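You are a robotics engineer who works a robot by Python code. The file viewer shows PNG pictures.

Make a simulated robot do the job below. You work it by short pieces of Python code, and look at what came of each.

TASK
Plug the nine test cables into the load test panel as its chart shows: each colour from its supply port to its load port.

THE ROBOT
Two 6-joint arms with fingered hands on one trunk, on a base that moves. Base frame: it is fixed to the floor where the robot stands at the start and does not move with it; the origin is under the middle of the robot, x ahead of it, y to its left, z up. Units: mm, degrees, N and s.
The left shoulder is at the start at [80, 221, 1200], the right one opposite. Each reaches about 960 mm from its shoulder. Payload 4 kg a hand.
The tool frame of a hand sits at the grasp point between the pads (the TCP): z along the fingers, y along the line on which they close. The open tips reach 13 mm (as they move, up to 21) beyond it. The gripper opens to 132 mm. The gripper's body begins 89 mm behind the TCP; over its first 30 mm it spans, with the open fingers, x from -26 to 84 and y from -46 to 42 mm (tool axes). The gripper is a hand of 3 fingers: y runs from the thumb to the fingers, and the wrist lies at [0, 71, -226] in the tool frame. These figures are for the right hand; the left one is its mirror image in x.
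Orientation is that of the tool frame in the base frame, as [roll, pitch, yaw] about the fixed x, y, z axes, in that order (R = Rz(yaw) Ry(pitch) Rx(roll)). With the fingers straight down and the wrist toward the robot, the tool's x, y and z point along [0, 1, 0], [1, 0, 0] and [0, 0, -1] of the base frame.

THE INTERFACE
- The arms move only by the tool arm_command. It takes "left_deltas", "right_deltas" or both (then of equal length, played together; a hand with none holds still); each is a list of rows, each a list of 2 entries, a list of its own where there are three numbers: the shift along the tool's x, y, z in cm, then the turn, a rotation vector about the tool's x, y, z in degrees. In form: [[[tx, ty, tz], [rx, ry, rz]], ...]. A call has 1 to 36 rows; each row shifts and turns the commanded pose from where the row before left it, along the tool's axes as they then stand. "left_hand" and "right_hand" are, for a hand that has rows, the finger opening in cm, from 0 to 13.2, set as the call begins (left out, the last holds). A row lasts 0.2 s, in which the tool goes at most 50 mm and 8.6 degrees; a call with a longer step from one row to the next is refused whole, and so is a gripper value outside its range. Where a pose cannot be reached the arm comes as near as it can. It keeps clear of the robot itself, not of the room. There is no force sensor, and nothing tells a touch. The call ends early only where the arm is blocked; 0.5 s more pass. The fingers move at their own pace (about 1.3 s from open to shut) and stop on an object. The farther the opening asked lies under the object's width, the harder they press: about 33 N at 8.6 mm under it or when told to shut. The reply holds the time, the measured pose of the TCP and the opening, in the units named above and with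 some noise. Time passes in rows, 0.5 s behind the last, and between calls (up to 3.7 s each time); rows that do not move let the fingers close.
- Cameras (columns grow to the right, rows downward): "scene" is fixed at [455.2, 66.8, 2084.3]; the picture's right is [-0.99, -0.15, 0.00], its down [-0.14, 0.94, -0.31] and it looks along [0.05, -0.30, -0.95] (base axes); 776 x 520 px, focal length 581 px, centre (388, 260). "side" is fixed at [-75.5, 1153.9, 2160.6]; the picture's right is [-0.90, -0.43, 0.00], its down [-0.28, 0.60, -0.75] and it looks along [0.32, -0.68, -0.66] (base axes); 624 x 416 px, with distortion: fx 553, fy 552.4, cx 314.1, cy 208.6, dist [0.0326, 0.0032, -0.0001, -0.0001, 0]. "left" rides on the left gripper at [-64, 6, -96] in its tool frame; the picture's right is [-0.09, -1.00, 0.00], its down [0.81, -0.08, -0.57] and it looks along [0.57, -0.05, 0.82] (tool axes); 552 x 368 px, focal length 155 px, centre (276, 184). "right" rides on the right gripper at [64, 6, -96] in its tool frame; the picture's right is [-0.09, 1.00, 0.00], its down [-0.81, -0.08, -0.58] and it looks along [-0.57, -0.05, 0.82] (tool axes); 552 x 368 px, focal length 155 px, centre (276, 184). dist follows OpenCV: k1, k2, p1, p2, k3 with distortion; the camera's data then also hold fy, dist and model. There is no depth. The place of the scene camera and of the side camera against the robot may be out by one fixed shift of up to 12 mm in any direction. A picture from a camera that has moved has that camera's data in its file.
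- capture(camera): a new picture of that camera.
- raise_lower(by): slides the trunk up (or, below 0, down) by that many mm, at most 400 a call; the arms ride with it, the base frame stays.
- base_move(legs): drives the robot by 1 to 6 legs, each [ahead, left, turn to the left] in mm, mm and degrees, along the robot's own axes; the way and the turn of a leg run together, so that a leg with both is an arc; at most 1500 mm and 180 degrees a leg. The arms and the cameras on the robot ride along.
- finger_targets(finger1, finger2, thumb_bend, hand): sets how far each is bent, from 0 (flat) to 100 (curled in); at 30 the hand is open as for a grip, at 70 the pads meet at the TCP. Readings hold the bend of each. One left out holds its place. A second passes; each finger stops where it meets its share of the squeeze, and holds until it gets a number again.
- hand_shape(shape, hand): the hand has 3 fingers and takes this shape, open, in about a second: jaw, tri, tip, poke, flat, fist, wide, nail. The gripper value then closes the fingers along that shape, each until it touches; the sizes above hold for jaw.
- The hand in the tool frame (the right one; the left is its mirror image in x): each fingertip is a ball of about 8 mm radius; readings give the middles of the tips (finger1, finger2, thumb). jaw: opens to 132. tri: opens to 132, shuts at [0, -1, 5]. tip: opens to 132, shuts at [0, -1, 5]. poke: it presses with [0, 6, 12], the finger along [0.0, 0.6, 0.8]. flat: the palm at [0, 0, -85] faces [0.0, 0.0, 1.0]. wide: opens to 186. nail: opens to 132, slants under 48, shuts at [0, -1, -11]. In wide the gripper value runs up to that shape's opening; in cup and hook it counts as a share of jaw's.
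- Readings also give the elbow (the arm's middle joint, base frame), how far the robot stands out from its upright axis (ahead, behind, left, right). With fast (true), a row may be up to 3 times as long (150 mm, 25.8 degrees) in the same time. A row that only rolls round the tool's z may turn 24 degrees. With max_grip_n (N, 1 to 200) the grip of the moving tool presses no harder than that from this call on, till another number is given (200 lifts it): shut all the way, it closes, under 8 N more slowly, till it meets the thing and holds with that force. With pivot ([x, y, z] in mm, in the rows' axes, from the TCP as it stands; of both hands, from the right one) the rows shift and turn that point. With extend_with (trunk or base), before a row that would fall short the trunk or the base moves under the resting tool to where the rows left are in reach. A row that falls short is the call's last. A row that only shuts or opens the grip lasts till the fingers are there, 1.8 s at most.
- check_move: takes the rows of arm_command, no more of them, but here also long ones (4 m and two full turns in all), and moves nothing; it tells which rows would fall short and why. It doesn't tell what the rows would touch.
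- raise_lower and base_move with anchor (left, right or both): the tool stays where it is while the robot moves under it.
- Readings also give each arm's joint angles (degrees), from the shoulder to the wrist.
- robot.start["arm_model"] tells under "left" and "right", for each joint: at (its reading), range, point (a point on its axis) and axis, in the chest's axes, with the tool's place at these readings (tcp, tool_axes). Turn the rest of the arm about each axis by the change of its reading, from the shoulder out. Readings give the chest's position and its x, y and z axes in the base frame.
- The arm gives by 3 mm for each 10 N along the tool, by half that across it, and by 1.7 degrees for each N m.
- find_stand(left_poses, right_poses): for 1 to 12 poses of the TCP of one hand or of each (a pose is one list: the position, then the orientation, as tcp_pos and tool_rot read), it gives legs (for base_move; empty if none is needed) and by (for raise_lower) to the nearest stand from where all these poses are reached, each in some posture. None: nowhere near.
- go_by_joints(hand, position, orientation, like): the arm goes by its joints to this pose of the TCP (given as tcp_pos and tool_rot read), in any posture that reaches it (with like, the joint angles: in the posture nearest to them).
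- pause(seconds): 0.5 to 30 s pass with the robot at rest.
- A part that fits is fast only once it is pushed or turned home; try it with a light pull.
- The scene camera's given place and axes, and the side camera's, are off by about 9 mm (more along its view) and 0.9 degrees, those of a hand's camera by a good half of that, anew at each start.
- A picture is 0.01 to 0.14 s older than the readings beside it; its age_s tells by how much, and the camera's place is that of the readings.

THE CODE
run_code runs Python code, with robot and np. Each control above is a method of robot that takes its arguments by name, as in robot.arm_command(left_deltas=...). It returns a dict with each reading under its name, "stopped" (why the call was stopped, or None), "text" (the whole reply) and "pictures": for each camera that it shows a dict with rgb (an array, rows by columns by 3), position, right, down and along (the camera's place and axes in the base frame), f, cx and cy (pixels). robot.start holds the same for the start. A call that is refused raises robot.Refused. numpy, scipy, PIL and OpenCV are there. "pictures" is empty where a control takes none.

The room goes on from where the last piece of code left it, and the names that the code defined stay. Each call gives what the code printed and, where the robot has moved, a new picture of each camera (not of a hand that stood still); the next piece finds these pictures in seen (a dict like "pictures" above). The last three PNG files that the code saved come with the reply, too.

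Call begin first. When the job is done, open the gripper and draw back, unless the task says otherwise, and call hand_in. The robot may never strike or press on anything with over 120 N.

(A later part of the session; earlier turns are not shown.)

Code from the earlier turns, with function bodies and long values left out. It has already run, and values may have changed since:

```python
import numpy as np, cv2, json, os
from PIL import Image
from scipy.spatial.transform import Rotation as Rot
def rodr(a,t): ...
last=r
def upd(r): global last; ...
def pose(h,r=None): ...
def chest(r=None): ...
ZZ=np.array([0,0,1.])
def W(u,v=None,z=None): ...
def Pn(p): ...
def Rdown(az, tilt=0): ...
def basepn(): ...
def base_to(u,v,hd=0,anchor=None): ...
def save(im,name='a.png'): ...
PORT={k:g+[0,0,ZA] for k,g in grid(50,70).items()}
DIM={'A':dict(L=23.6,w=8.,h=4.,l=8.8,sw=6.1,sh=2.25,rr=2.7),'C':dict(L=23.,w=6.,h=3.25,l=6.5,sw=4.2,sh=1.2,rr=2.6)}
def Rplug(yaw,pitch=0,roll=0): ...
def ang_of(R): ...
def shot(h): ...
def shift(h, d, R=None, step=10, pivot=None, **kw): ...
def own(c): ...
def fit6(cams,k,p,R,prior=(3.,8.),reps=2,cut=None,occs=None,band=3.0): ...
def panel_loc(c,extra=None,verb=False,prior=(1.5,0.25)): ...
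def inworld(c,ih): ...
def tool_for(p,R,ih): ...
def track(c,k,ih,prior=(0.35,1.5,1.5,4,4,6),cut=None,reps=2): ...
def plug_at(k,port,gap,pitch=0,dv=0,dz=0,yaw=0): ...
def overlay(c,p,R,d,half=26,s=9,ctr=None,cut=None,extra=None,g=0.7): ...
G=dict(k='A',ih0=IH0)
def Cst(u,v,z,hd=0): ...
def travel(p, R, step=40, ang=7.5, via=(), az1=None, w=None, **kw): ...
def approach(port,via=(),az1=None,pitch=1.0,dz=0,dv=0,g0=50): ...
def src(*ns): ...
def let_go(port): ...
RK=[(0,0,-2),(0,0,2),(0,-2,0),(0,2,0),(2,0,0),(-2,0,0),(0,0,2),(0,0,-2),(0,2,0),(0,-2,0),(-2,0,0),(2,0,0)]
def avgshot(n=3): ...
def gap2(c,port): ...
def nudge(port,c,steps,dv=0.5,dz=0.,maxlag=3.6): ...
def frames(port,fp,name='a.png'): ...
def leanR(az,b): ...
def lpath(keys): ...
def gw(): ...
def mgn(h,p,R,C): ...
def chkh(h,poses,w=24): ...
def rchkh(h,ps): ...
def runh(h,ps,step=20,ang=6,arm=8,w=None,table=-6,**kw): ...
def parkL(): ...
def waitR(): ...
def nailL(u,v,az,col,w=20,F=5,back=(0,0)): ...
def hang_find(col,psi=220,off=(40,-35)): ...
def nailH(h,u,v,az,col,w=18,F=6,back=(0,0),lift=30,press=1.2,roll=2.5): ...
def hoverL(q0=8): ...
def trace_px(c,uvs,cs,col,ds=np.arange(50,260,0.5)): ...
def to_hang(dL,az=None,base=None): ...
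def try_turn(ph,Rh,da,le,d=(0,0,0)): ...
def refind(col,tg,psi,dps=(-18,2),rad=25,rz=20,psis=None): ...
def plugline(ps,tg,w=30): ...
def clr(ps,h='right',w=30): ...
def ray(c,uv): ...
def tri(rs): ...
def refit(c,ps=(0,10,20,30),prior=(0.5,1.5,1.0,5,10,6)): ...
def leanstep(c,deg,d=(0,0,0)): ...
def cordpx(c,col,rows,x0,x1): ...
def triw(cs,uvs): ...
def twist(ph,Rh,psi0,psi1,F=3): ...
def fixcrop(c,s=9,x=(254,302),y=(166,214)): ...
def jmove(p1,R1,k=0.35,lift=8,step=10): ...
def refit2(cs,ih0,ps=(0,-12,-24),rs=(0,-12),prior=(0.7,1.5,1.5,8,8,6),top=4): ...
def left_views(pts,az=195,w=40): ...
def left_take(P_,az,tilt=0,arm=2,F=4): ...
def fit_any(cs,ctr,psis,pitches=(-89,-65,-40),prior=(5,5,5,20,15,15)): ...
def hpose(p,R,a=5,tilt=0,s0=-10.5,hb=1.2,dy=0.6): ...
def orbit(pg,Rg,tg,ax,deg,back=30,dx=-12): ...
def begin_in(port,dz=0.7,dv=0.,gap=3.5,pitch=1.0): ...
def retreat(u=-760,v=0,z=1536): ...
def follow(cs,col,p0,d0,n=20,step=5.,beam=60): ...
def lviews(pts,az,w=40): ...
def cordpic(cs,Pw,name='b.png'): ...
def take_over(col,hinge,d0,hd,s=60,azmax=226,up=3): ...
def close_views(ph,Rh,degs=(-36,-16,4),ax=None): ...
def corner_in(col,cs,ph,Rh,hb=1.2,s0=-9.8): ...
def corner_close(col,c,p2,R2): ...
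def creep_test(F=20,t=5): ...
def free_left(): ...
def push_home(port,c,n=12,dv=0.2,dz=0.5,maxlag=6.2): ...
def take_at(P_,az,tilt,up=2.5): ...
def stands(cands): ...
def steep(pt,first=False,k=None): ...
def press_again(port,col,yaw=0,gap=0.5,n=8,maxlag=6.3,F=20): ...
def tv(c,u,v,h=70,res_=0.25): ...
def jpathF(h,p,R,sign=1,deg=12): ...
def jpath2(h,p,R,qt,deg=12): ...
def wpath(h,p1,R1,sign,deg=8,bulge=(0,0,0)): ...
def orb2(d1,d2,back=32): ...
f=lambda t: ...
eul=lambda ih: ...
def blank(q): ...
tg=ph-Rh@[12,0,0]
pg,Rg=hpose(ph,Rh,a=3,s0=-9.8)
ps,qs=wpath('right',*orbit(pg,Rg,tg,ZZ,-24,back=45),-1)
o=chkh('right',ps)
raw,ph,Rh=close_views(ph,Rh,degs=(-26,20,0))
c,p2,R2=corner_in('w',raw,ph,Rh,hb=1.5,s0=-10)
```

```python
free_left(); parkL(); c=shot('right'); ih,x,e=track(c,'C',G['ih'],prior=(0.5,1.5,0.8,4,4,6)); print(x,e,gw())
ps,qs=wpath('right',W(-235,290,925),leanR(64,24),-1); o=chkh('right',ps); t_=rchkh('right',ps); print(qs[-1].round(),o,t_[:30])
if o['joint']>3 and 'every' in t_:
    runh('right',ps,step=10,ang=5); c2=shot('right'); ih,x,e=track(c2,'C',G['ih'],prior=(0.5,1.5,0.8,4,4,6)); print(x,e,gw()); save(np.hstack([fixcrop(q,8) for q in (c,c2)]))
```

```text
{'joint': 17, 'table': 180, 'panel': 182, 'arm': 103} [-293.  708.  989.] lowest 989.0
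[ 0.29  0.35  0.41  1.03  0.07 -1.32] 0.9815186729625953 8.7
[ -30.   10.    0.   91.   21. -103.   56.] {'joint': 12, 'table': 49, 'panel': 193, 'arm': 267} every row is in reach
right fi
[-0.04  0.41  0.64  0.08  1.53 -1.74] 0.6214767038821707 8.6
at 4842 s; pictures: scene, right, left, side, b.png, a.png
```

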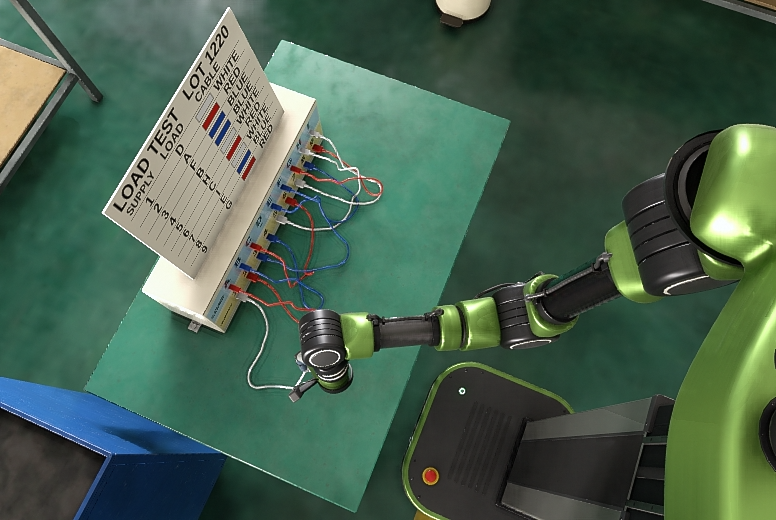

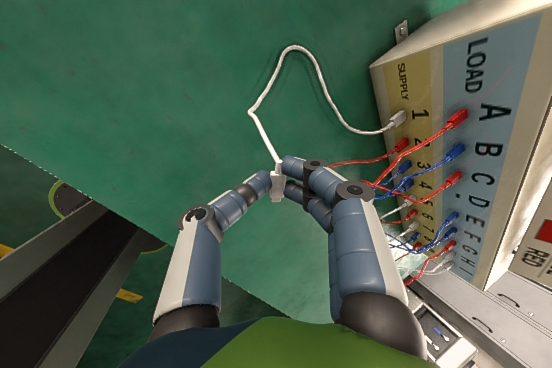

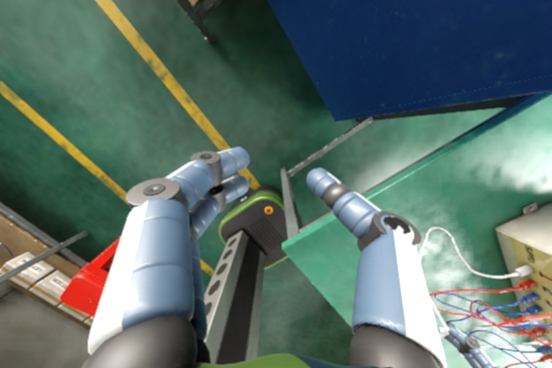

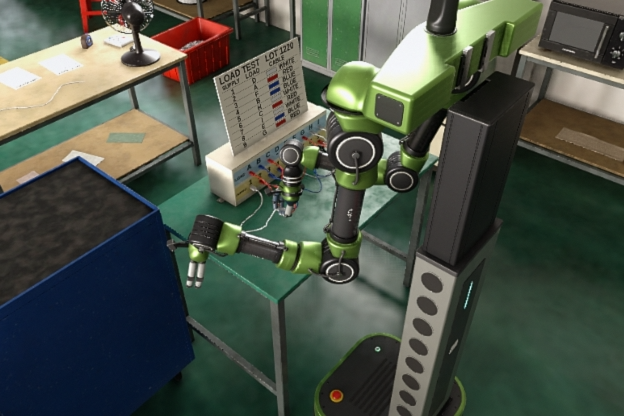

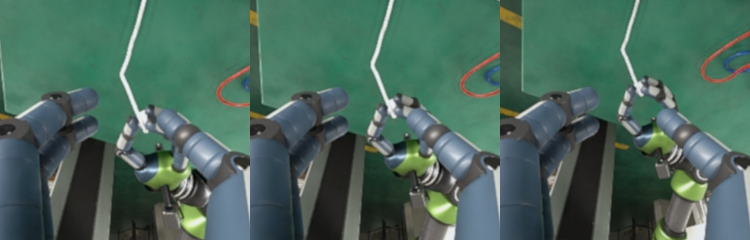

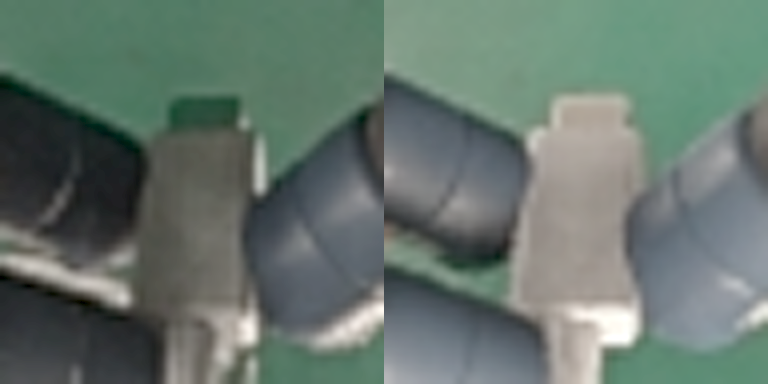

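```python
pr,Rr=pose('right')
for b in ((-735,260,1586),(-735,183,1586),(-603,183,1586)): print(b,f(mgn('right',pr,Rr,Cst(*b))))
C=Cst(-603,183,1586)
for k in [(-215,265,935,95,26),(-185,235,945,135,28),(-150,170,960,175,18),(-110,90,960,185,10),(-50,50,950,187,0)]: print(k,f(mgn('right',W(k[:3]),leanR(*k[3:]),C)))
print(f(mgn('right',*tool_for(*plug_at('C','D',-6.5,1.0),G['ih']),C)))
```

```text
(-735, 260, 1586) (27, [-29, 11, 0, 74, 21, -88, 50])
(-735, 183, 1586) (32, [-37, 18, 0, 63, 21, -83, 57])
(-603, 183, 1586) (32, [-49, 2, 0, 85, 21, -83, 69])
(-215, 265, 935, 95, 26) (15, [-48, 5, 0, 83, 8, -100, 45])
(-185, 235, 945, 135, 28) (5, [-49, 7, 0, 80, -16, -110, 9])
(-150, 170, 960, 175, 18) (8, [-42, 6, 0, 84, -39, -107, -42])
(-110, 90, 960, 185, 10) (17, [-28, 6, 0, 84, -41, -98, -66])
(-50, 50, 950, 187, 0) (21, [-19, 18, 0, 67, -39, -94, -78])
(30, [-16, 27, 0, 49, -36, -85, -74])
at 4842 s; pictures: none, as the robot has not moved
```

```python
upd(robot.raise_lower(by=float(1586-last['chest position'][2]),anchor='right')); base_to(-735,182,anchor='right'); base_to(-603,182,anchor='right'); print(basepn())
cs=[shot('right') for i in range(3)]; ihs=[track(q,'C',G['ih'],prior=(0.5,1.5,0.8,6,3,6))[0] for q in cs]; print([eul(i) for i in ihs])
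G['ih0']=G['ih']=G['fit']=(np.mean([i[0] for i in ihs],0),Rot.from_matrix([i[1] for i in ihs]).mean().as_matrix())
pics=[]
for keys in ([(-215,265,935,95,27)],[(-185,240,945,135,29)],[(-160,205,955,172,21)]):
    ps=lpath(keys); o=chkh('right',ps); print(o); runh('right',ps,step=10,ang=5); pics.append(shot('right'))
ih,x,e=track(pics[-1],'C',G['ih'],prior=(0.5,1.5,0.8,4,4,6)); print(x,e,gw()); save(np.hstack([q['rgb'][:300,130:430] for q in pics]),'b.png'); save(np.hstack([fixcrop(q,8) for q in pics]))
```

```text
(array([-606.47,  177.95]), np.float64(-0.09073634504051142))
[array([ -16.7,    0.6,    4.1,  177.7,    0.6, -172.4]), array([ -16.5,    0.6,    3.8,  176.7,    1.1, -172.2]), array([ -16.7,    0.5,    4.2,  177. ,    1.3, -172.2])]
{'joint': 15, 'table': 103, 'panel': 176, 'arm': 167}
{'joint': 6, 'table': 115, 'panel': 152, 'arm': 155}
{'joint': 4, 'table': 125, 'panel': 136, 'arm': 158}
[ 0.1   0.32  0.13  0.82 -0.21  0.39] 0.7440722343630156 8.6
at 4858 s; pictures: scene, right, left, side, b.png, a.png
```

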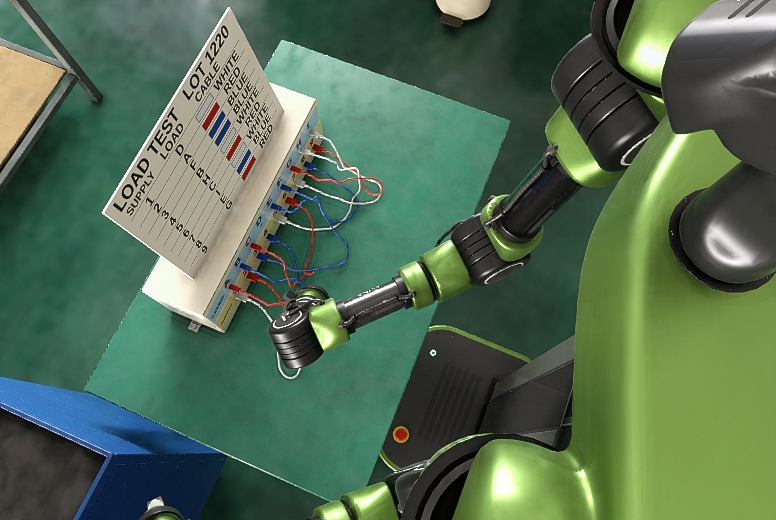

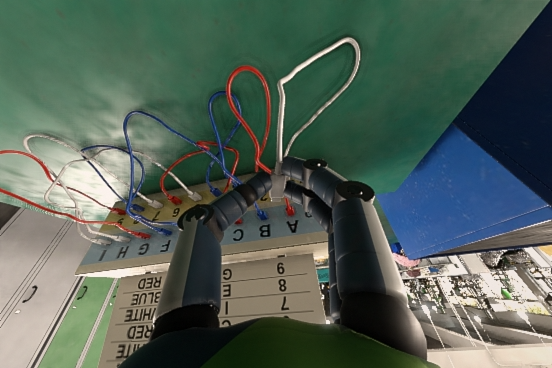

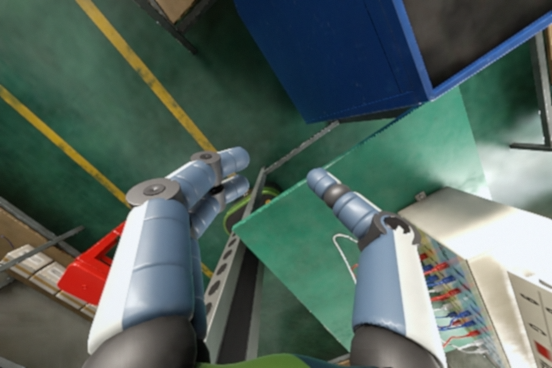

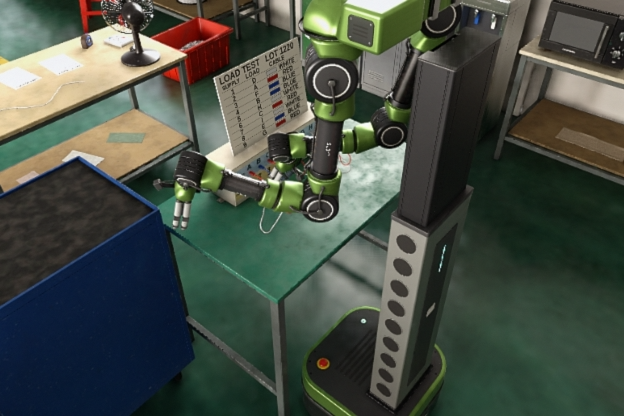

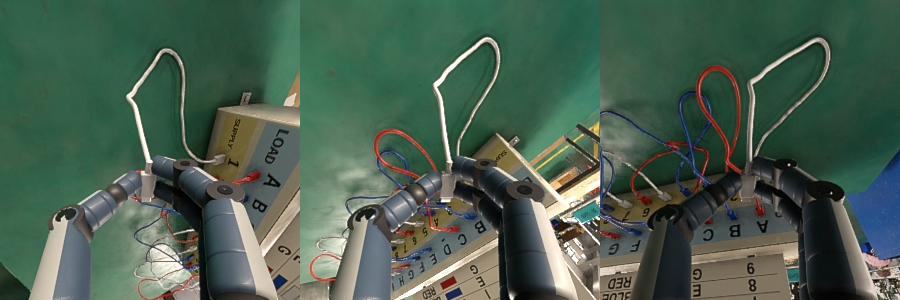

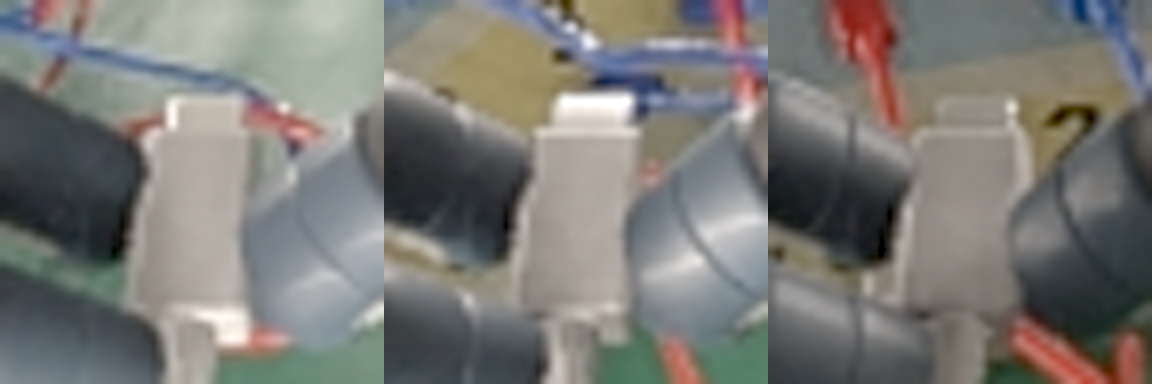

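```python
pics=[]
for keys in ([(-125,140,962,182,14)],[(-90,85,960,187,6)],[(-62,52,950,187,1)]):
    ps=lpath(keys); o=chkh('right',ps); print(o); runh('right',ps,step=10,ang=5); pics.append(shot('right'))
ih,x,e=track(pics[-1],'C',G['ih'],prior=(0.5,1.5,0.8,4,4,6)); print(x,e,gw()); save(np.hstack([q['rgb'][:280,110:490] for q in pics]),'b.png')
```

```text
{'joint': 7, 'table': 140, 'panel': 104, 'arm': 193}
{'joint': 13, 'table': 145, 'panel': 71, 'arm': 256}
{'joint': 17, 'table': 136, 'panel': 41, 'arm': 286}
[0.07 0.35 0.22 0.32 0.73 0.74] 0.6850024578237819 8.6
at 4863 s; pictures: scene, right, side, b.png
```

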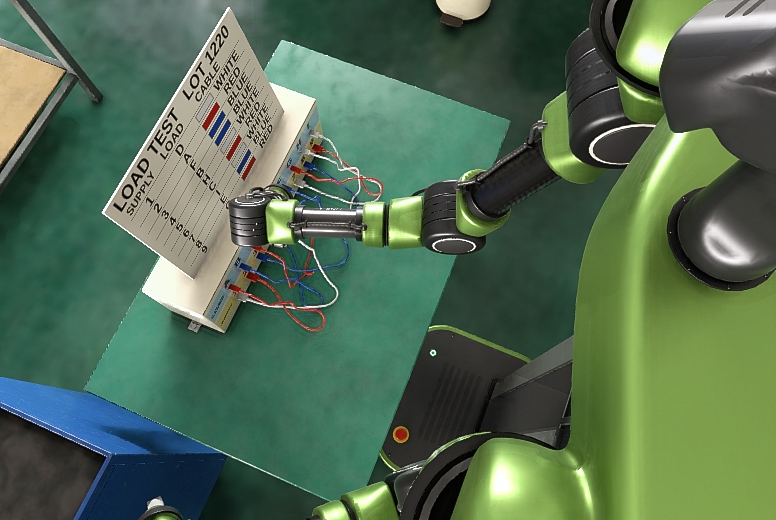

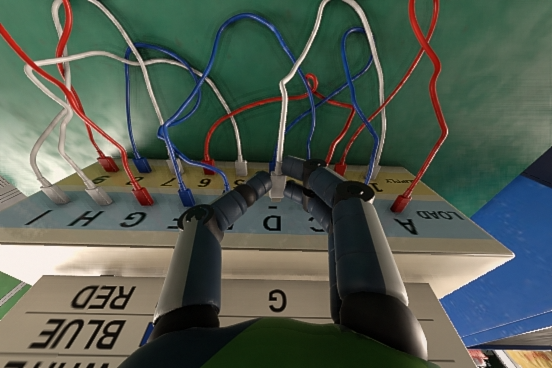

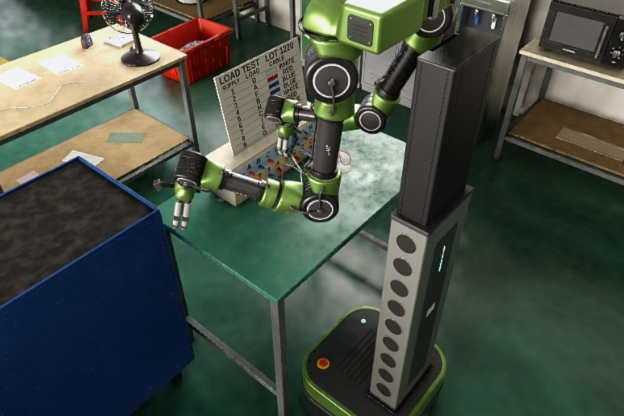

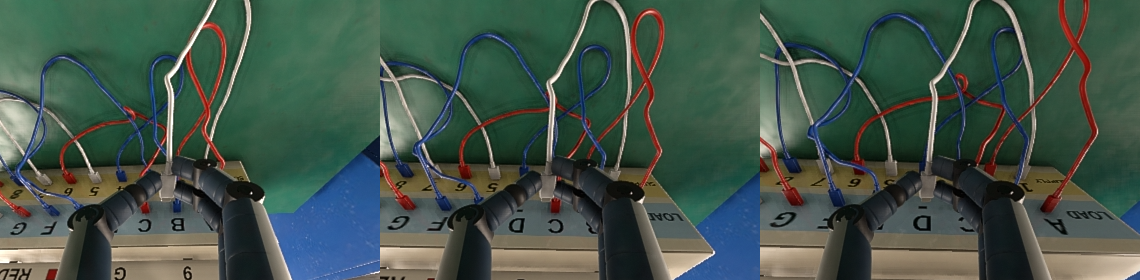

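```python
c=approach('D',via=[W(-46,50,945)],g0=21); c=begin_in('D',dz=0.6); print(eul(G['ih']),gap2(c,'D'))
p,R=inworld(c,G['ih']); save(np.hstack([overlay(c,p,R,d,half=25,s=10) for d in (None,DIM['C'])]),'b.png'); frames('D',[c])
```

```text
in hand [-0.01  0.32  0.38  0.44  0.89  0.45] 0.64 w 8.6
  in hand [0.04 0.22 0.33 0.81 0.74 0.34] 0.61 w 8.6
  front extents at home [0.98 0.53 1.41 3.57 9.77] f0 0.01
  servo [-3.28  0.01  0.64  0.23  1.05  0.42]
[ -16.7    0.9    3.8  177.7    0.1 -172.6] 8.98501789545339
at 4867 s; pictures: scene, right, side, b.png, a.png
```

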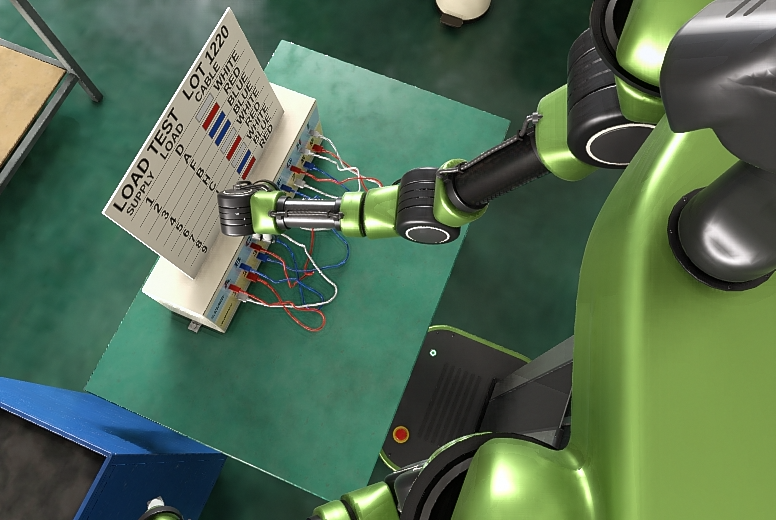

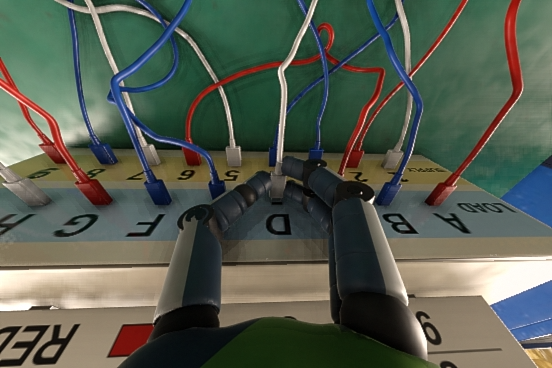

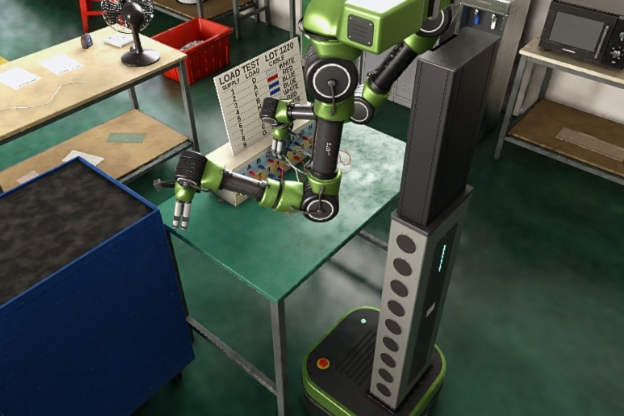

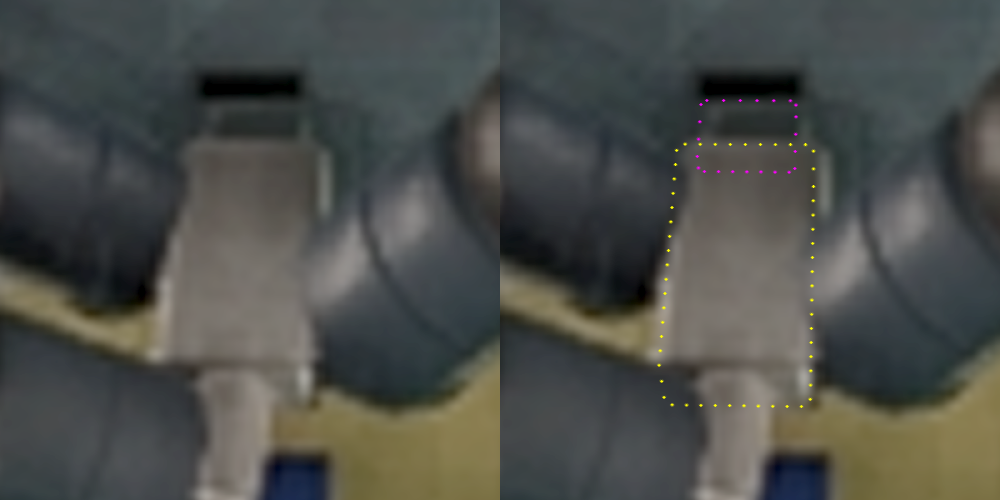

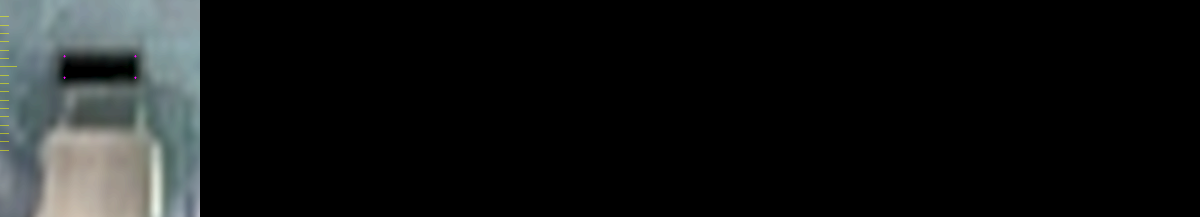

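```python
ih=G['ih']; T=rodr([0,0,1],np.radians(-1.6)); G['ih']=G['fit']=(ih[0]+ih[1]@[0,-0.5,0],ih[1]@T); print(eul(G['ih']))
c=begin_in('D',dz=0.6,gap=2.8); p,R=inworld(c,G['ih']); save(np.hstack([overlay(c,p,R,d,half=25,s=10) for d in (None,DIM['C'])]),'b.png')
c=nudge('D',c,[(0,0,0)]*5,dv=0,dz=0.6,maxlag=2.6); frames('D',G['fp'])
```

```text
[ -16.7    0.4    3.8  177.7    0.2 -171. ]
  servo [-2.21  0.43  0.16 -0.38  1.15 -0.05]
[-2.0 0.6 0.1 g8.4 L0.7] [-1.5 0.1 0.1 g8.3 L1.1] [-0.3 -0.2 0.8 g7.4 L0.8] [0.2 -0.2 0.8 g7.0 L1.2] [0.5 -0.2 0.7 g6.4 L1.8] w 8.6
at 4871 s; pictures: scene, right, side, b.png, a.png
```

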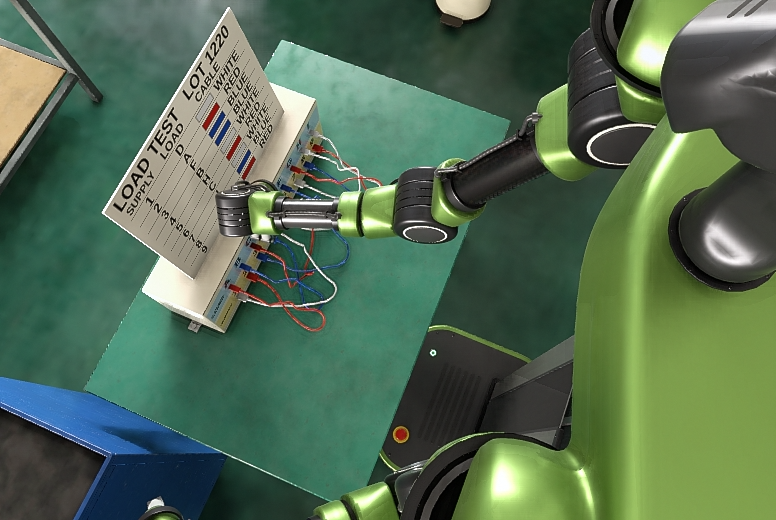

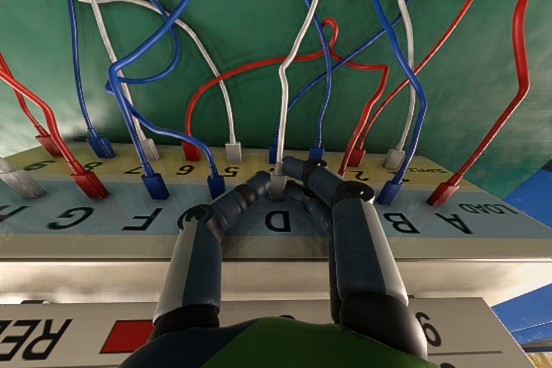

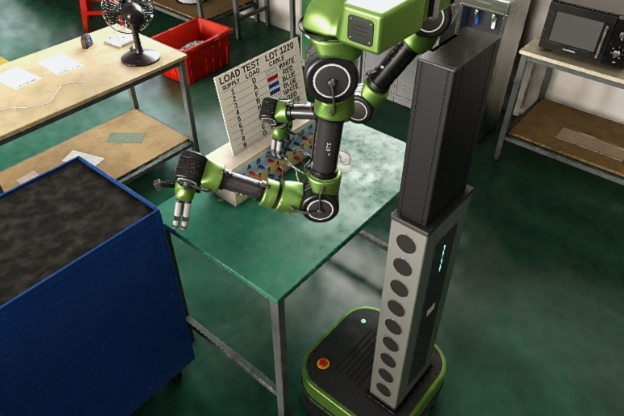

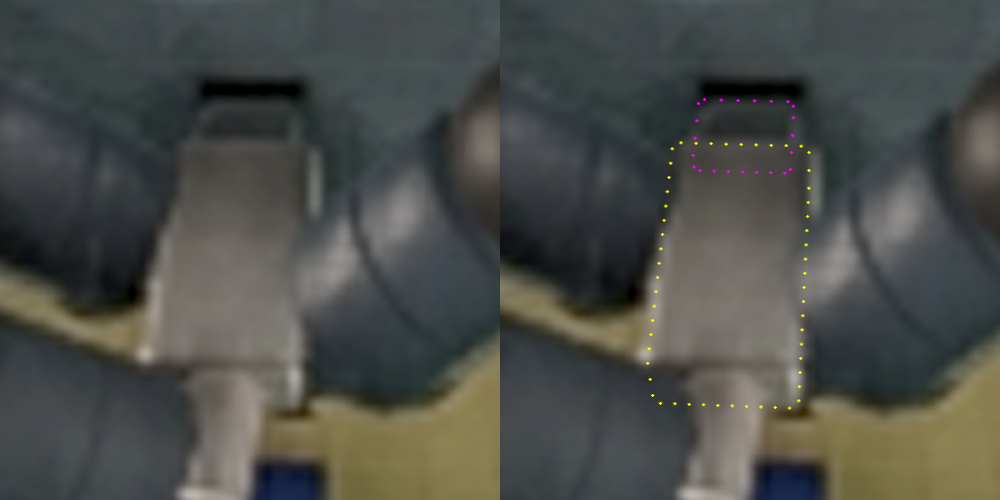

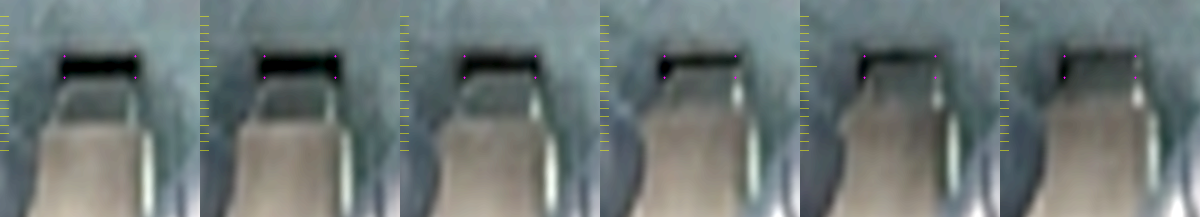

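```python
G['fp']=[c]; c=nudge('D',c,[(0,0,0)]*2+RK[:4],dv=0.3,dz=0.5,maxlag=2.7); c=nudge('D',c,RK[4:9],dv=0.3,dz=0.5,maxlag=3.4); frames('D',G['fp']); save(fixcrop(c,12),'b.png')
```

```text
[0.9 -0.2 0.3 g6.2 L2.2] [1.0 -0.2 0.2 g6.5 L2.6] [1.4 0.2 0.7 g5.4 L2.4] [1.3 0.0 0.7 g6.0 L2.7] [1.5 0.3 0.6 g5.6 L2.6] [1.6 0.3 0.8 g6.2 L2.5] w 8.6
[2.3 0.2 0.3 g4.6 L2.7] [2.4 0.2 0.2 g5.6 L3.3] [2.5 0.5 0.5 g4.7 L3.3] [2.5 0.4 0.1 g4.5 L3.3] [2.7 0.6 0.4 g4.7 L3.2] w 8.6
at 4878 s; pictures: scene, side, a.png, b.png
```

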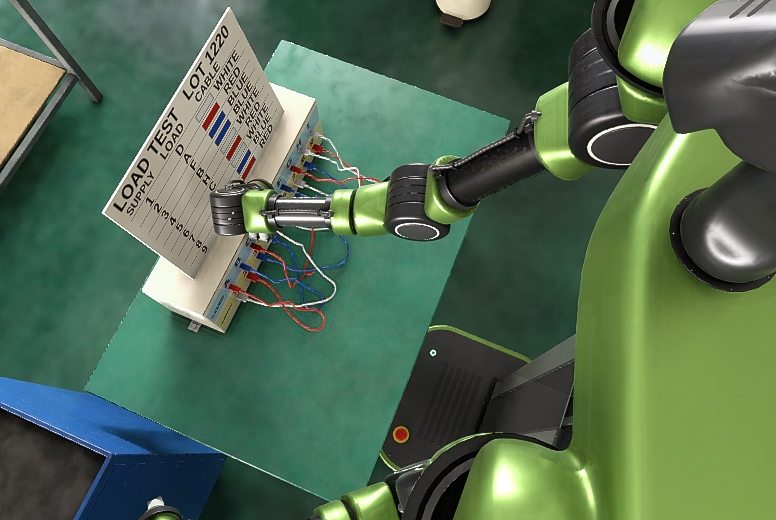

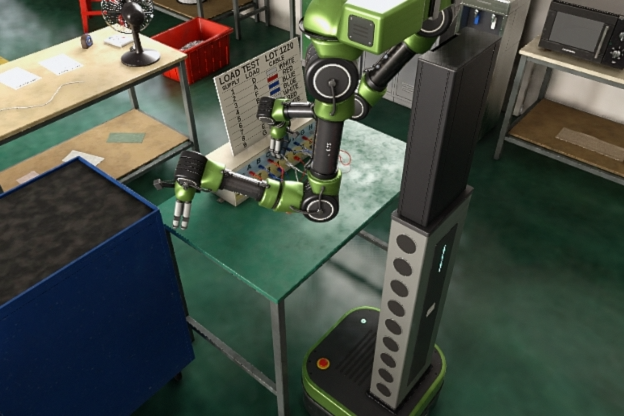

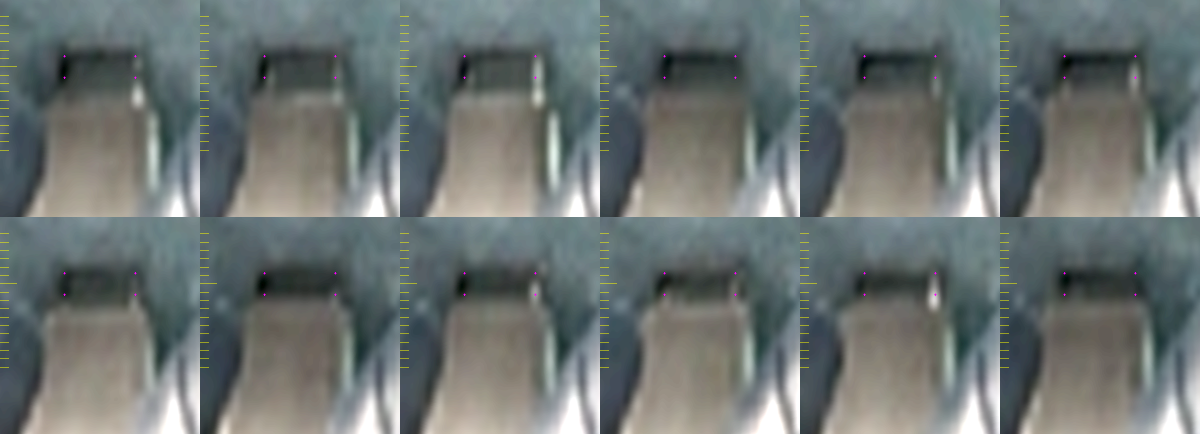

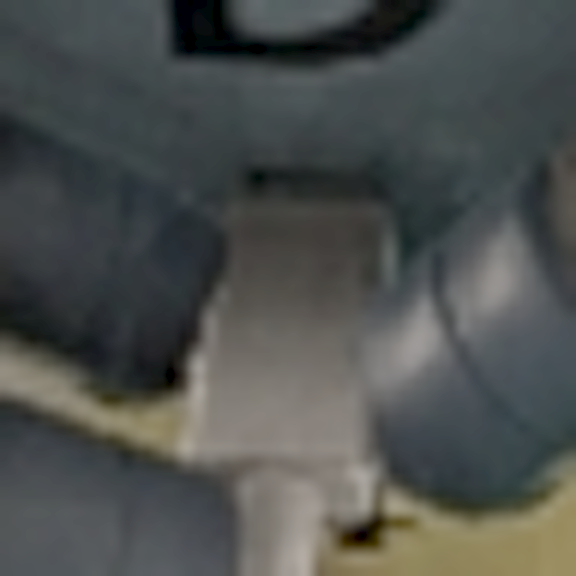

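```python
c=nudge('D',c,RK[9:12],dv=0.3,dz=0.5,maxlag=4.4); c=push_home('D',c,dv=0.3,dz=0.5); save(fixcrop(c,12),'b.png')
```

```text
[2.8 0.3 0.4 g4.9 L4.0] [3.1 0.4 0.3 g4.5 L4.2] [3.2 0.5 0.2 g3.6 L4.3] w 8.6
[3.4 -0.0 0.1 g5.0 L4.9] [3.6 0.3 0.5 g3.8 L5.7] w 7.5
[3.8 0.6 0.1 g4.2 L6.0] [3.9 0.3 0.5 g4.5 L6.1] w 7.5
[4.0 0.4 0.2 g4.4 L6.1] [4.2 0.4 0.7 g3.8 L6.0] w 7.5
[4.2 0.2 0.6 g3.9 L6.2] [4.3 0.5 0.5 g4.3 L6.1] w 7.4
[5.1 0.3 0.4 g2.6 L5.4] [5.6 0.6 0.3 g2.6 L5.7] w 7.4
[6.1 0.4 0.6 g1.7 L5.6] [6.3 0.4 0.4 g1.4 L6.0] w 7.4
[6.5 0.3 0.8 g1.0 L6.1] [6.6 0.0 0.4 g1.4 L6.1] w 7.3
at 4890 s; pictures: scene, right, side, a.png, b.png
```

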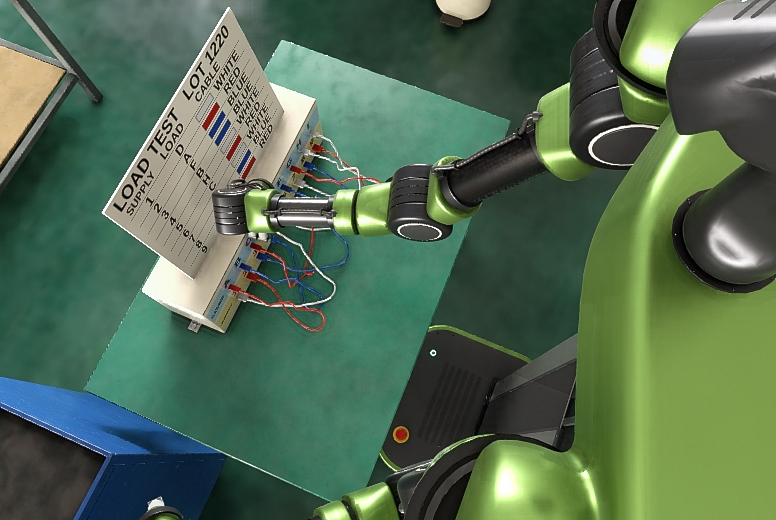

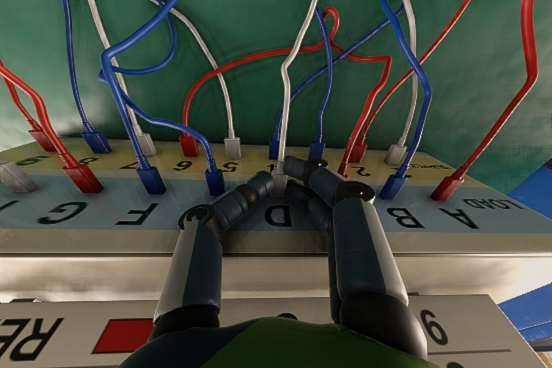

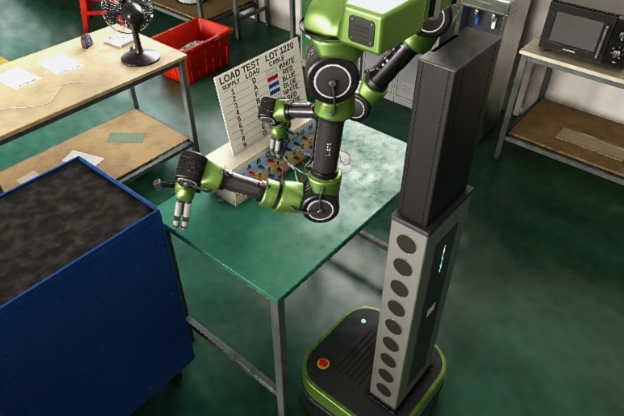

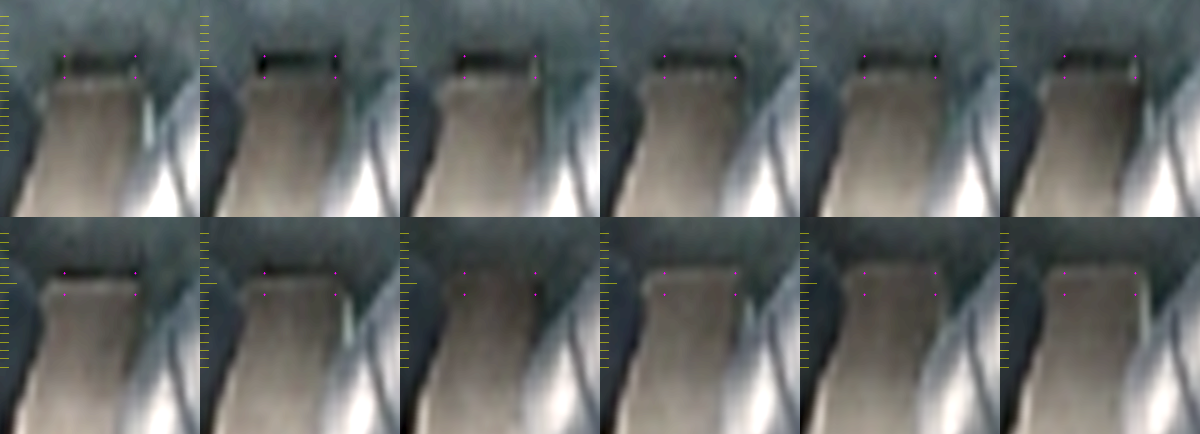

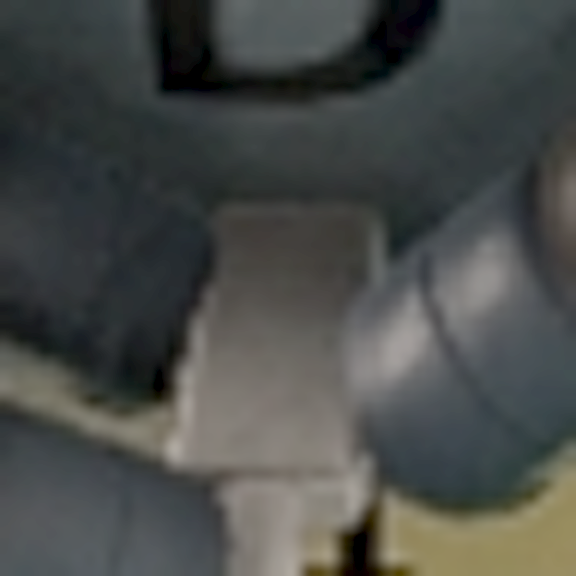

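```python
c=nudge('D',c,[(0,0,2),(0,0,1.5),(0,0,-1.5),(0,0,0)],dv=0.3,dz=0.5,maxlag=6.2)
print(let_go('D')); q,ps,Rs=steep('D',True); save(np.hstack([overlay(q,ps,Rs,d,half=25,s=10,cut=0.3) for d in (None,DIM['C'])]),'a.png')
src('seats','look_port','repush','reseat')
```

```text
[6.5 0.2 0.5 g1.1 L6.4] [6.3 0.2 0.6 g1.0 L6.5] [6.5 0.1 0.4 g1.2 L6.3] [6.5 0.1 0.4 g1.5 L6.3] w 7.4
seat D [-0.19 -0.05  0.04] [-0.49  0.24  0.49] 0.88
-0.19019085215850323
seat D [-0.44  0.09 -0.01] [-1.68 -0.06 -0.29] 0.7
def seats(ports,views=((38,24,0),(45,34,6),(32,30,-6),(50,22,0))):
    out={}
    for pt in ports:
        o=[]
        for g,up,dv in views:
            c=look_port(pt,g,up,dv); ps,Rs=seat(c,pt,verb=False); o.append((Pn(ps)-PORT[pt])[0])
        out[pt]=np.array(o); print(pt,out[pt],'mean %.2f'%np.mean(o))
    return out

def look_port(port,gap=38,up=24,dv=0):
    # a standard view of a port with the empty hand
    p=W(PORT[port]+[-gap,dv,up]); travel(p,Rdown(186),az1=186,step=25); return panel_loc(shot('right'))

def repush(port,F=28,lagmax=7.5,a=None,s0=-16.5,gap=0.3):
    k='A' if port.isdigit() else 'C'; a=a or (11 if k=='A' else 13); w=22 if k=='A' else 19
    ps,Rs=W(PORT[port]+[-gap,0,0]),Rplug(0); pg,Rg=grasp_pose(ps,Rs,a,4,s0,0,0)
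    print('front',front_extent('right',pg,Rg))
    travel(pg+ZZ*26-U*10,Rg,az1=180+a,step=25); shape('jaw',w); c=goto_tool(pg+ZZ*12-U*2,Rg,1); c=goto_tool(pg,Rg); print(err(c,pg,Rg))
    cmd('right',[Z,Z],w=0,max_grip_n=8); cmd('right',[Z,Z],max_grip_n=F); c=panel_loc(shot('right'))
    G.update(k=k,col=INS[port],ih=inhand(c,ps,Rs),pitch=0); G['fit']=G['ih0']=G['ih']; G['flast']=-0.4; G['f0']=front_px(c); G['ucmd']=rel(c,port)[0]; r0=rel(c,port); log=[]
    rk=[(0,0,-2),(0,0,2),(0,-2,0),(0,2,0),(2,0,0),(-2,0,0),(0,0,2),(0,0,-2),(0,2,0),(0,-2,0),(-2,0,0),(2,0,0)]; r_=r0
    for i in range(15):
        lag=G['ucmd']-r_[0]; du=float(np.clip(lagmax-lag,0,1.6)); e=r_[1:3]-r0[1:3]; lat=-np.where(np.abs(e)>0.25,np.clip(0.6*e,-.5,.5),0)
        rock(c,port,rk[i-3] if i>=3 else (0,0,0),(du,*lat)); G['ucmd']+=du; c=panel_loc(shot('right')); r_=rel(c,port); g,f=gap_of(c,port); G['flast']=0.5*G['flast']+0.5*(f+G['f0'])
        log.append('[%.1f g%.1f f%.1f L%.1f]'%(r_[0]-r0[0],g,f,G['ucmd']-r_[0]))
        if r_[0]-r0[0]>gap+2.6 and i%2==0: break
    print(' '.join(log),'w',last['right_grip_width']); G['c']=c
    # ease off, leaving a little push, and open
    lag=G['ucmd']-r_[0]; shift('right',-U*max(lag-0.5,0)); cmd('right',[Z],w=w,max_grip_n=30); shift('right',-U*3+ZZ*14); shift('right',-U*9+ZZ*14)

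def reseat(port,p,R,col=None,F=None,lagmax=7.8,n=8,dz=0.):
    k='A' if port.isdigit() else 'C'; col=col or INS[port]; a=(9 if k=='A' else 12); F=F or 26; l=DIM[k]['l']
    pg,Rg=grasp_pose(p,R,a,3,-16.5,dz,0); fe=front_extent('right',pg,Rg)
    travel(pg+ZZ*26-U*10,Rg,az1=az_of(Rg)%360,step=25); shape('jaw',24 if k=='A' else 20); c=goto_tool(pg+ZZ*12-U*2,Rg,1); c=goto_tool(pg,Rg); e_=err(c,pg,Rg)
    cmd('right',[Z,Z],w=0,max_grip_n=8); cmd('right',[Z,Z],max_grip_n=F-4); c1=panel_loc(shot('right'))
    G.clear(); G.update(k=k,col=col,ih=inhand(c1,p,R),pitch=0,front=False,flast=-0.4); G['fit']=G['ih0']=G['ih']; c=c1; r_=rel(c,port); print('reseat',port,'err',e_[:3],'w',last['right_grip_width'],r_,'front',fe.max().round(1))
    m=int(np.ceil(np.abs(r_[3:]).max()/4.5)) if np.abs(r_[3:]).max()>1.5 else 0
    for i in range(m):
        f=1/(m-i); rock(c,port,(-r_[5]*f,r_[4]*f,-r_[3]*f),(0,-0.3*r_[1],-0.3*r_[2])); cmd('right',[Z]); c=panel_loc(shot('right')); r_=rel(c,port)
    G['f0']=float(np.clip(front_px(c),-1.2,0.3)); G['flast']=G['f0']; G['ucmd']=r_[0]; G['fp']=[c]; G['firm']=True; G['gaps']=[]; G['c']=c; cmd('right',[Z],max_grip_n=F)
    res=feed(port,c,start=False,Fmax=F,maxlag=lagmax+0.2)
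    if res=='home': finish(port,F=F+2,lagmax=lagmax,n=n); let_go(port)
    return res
at 4898 s; pictures: scene, right, side, a.png
```

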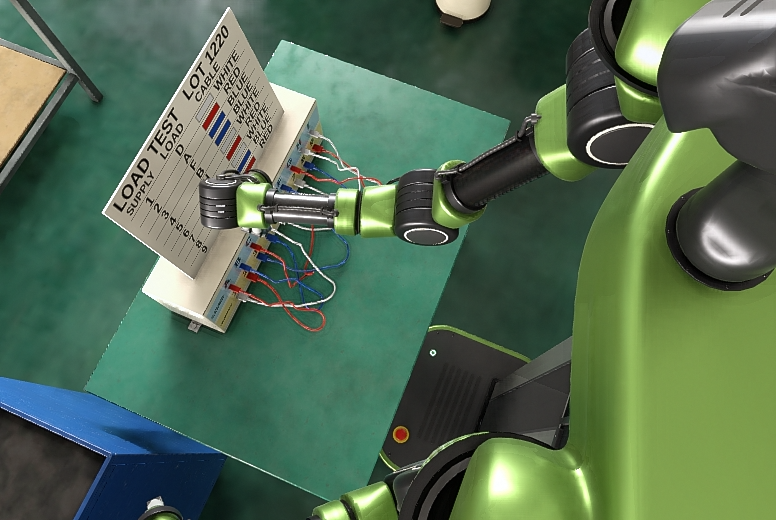

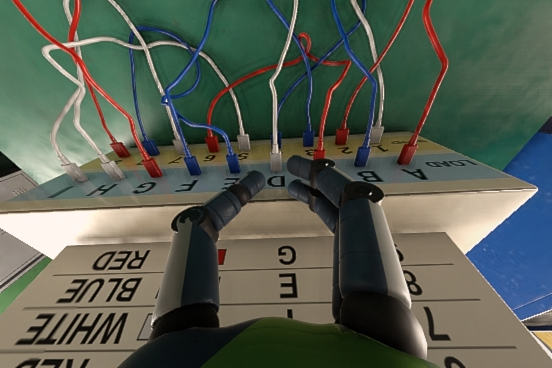

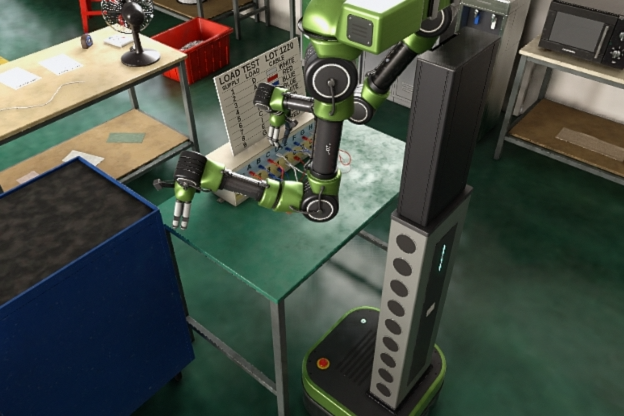

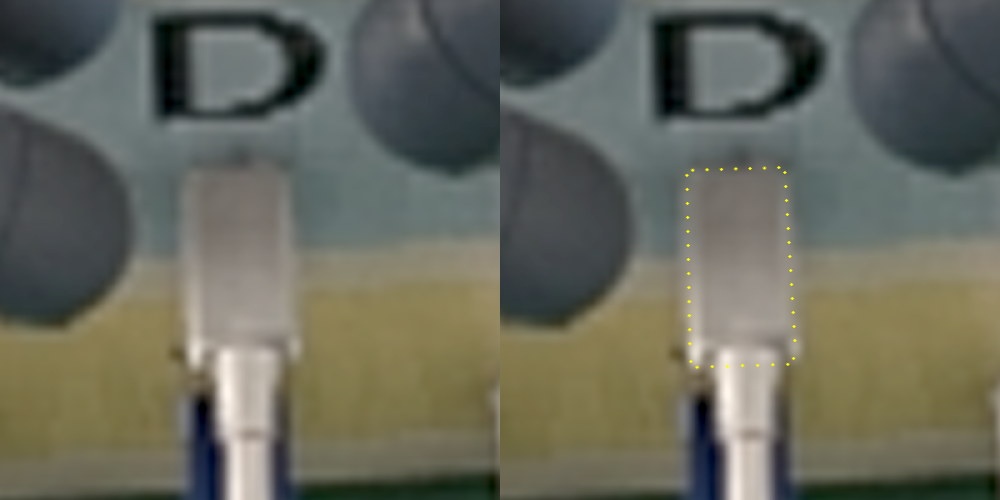

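```python
SV=[]
def survey(vs):
    for v in vs:
        travel(W(-26,v,977),Rdown(182),az1=182,step=25); SV.append(panel_loc(avgshot(1)))
def rate(port,views,occ=True):
    k='A' if port.isdigit() else 'C'; o=[]
    for q in views:
        best=None
        for g in (0.3,2.5):
            p,R,x,e=fit6([q],k,W(PORT[port]+[-g,0,0]),Rplug(0),prior=(3,0.3,0.12,1.5,1.0,2.5),occs=[own(q)],cut=g,reps=1)
            if best is None or e<best[0]: best=(e,p,R)
        o.append(best)
    return o
def near(port,dmax=60):
    return [q for q in SV if abs(Pn(q['tp'])[1]-PORT[port][1])<=dmax]
survey([100,125,150,175,200,228,75,50,25,0,-25])
for pt in 'ABCDE12345':
    vs=near(pt,30 if pt.isalpha() else 58); o=rate(pt,vs); print(pt,' '.join('%d:%.2f(%.0f,%.2f)'%(Pn(q['tp'])[1]-PORT[pt][1],(Pn(p)-PORT[pt])[0],ang_of(R)[0],e) for q,(e,p,R) in zip(vs,o)))
```

```text
A -25:-1.19(-0,1.05) 0:-0.54(0,0.71) 27:-0.58(-1,0.93)
B -25:-0.93(1,1.18) 0:-0.56(-1,0.89) 24:-0.28(-0,0.94)
C 0:-0.45(-0,0.81) 24:-0.09(-2,1.01) -24:-0.30(0,1.25)
D 25:-0.37(-3,0.74) 0:-0.29(-2,0.70) -26:-2.17(-2,1.19)
E 23:-0.38(1,0.97) -1:-0.29(0,0.68) -22:-1.63(-0,1.10)
1 -49:-0.23(1,0.67) -25:-2.32(0,1.08) 0:-0.36(0,1.43) 27:-0.75(-0,0.73)
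2 -50:-0.24(-0,0.85) -25:-0.03(-1,1.51) 0:-0.55(-3,1.78) 24:0.05(-0,1.02) 49:-0.31(-1,0.81)
3 0:0.24(-4,1.82) 24:-0.32(0,1.09) 50:-0.52(0,0.72) -24:0.10(-0,1.67) -49:-0.34(0,0.85)
4 49:-0.14(-2,0.87) 25:-0.51(-2,1.23) 0:2.21(3,1.74) -26:-2.02(0,1.48) -51:-0.77(-2,0.80)
5 50:-0.61(-1,0.61) 23:-0.97(-1,0.71) -1:-0.13(-1,1.13) -22:-0.43(1,1.25)
at 4909 s; pictures: scene, right, side
```

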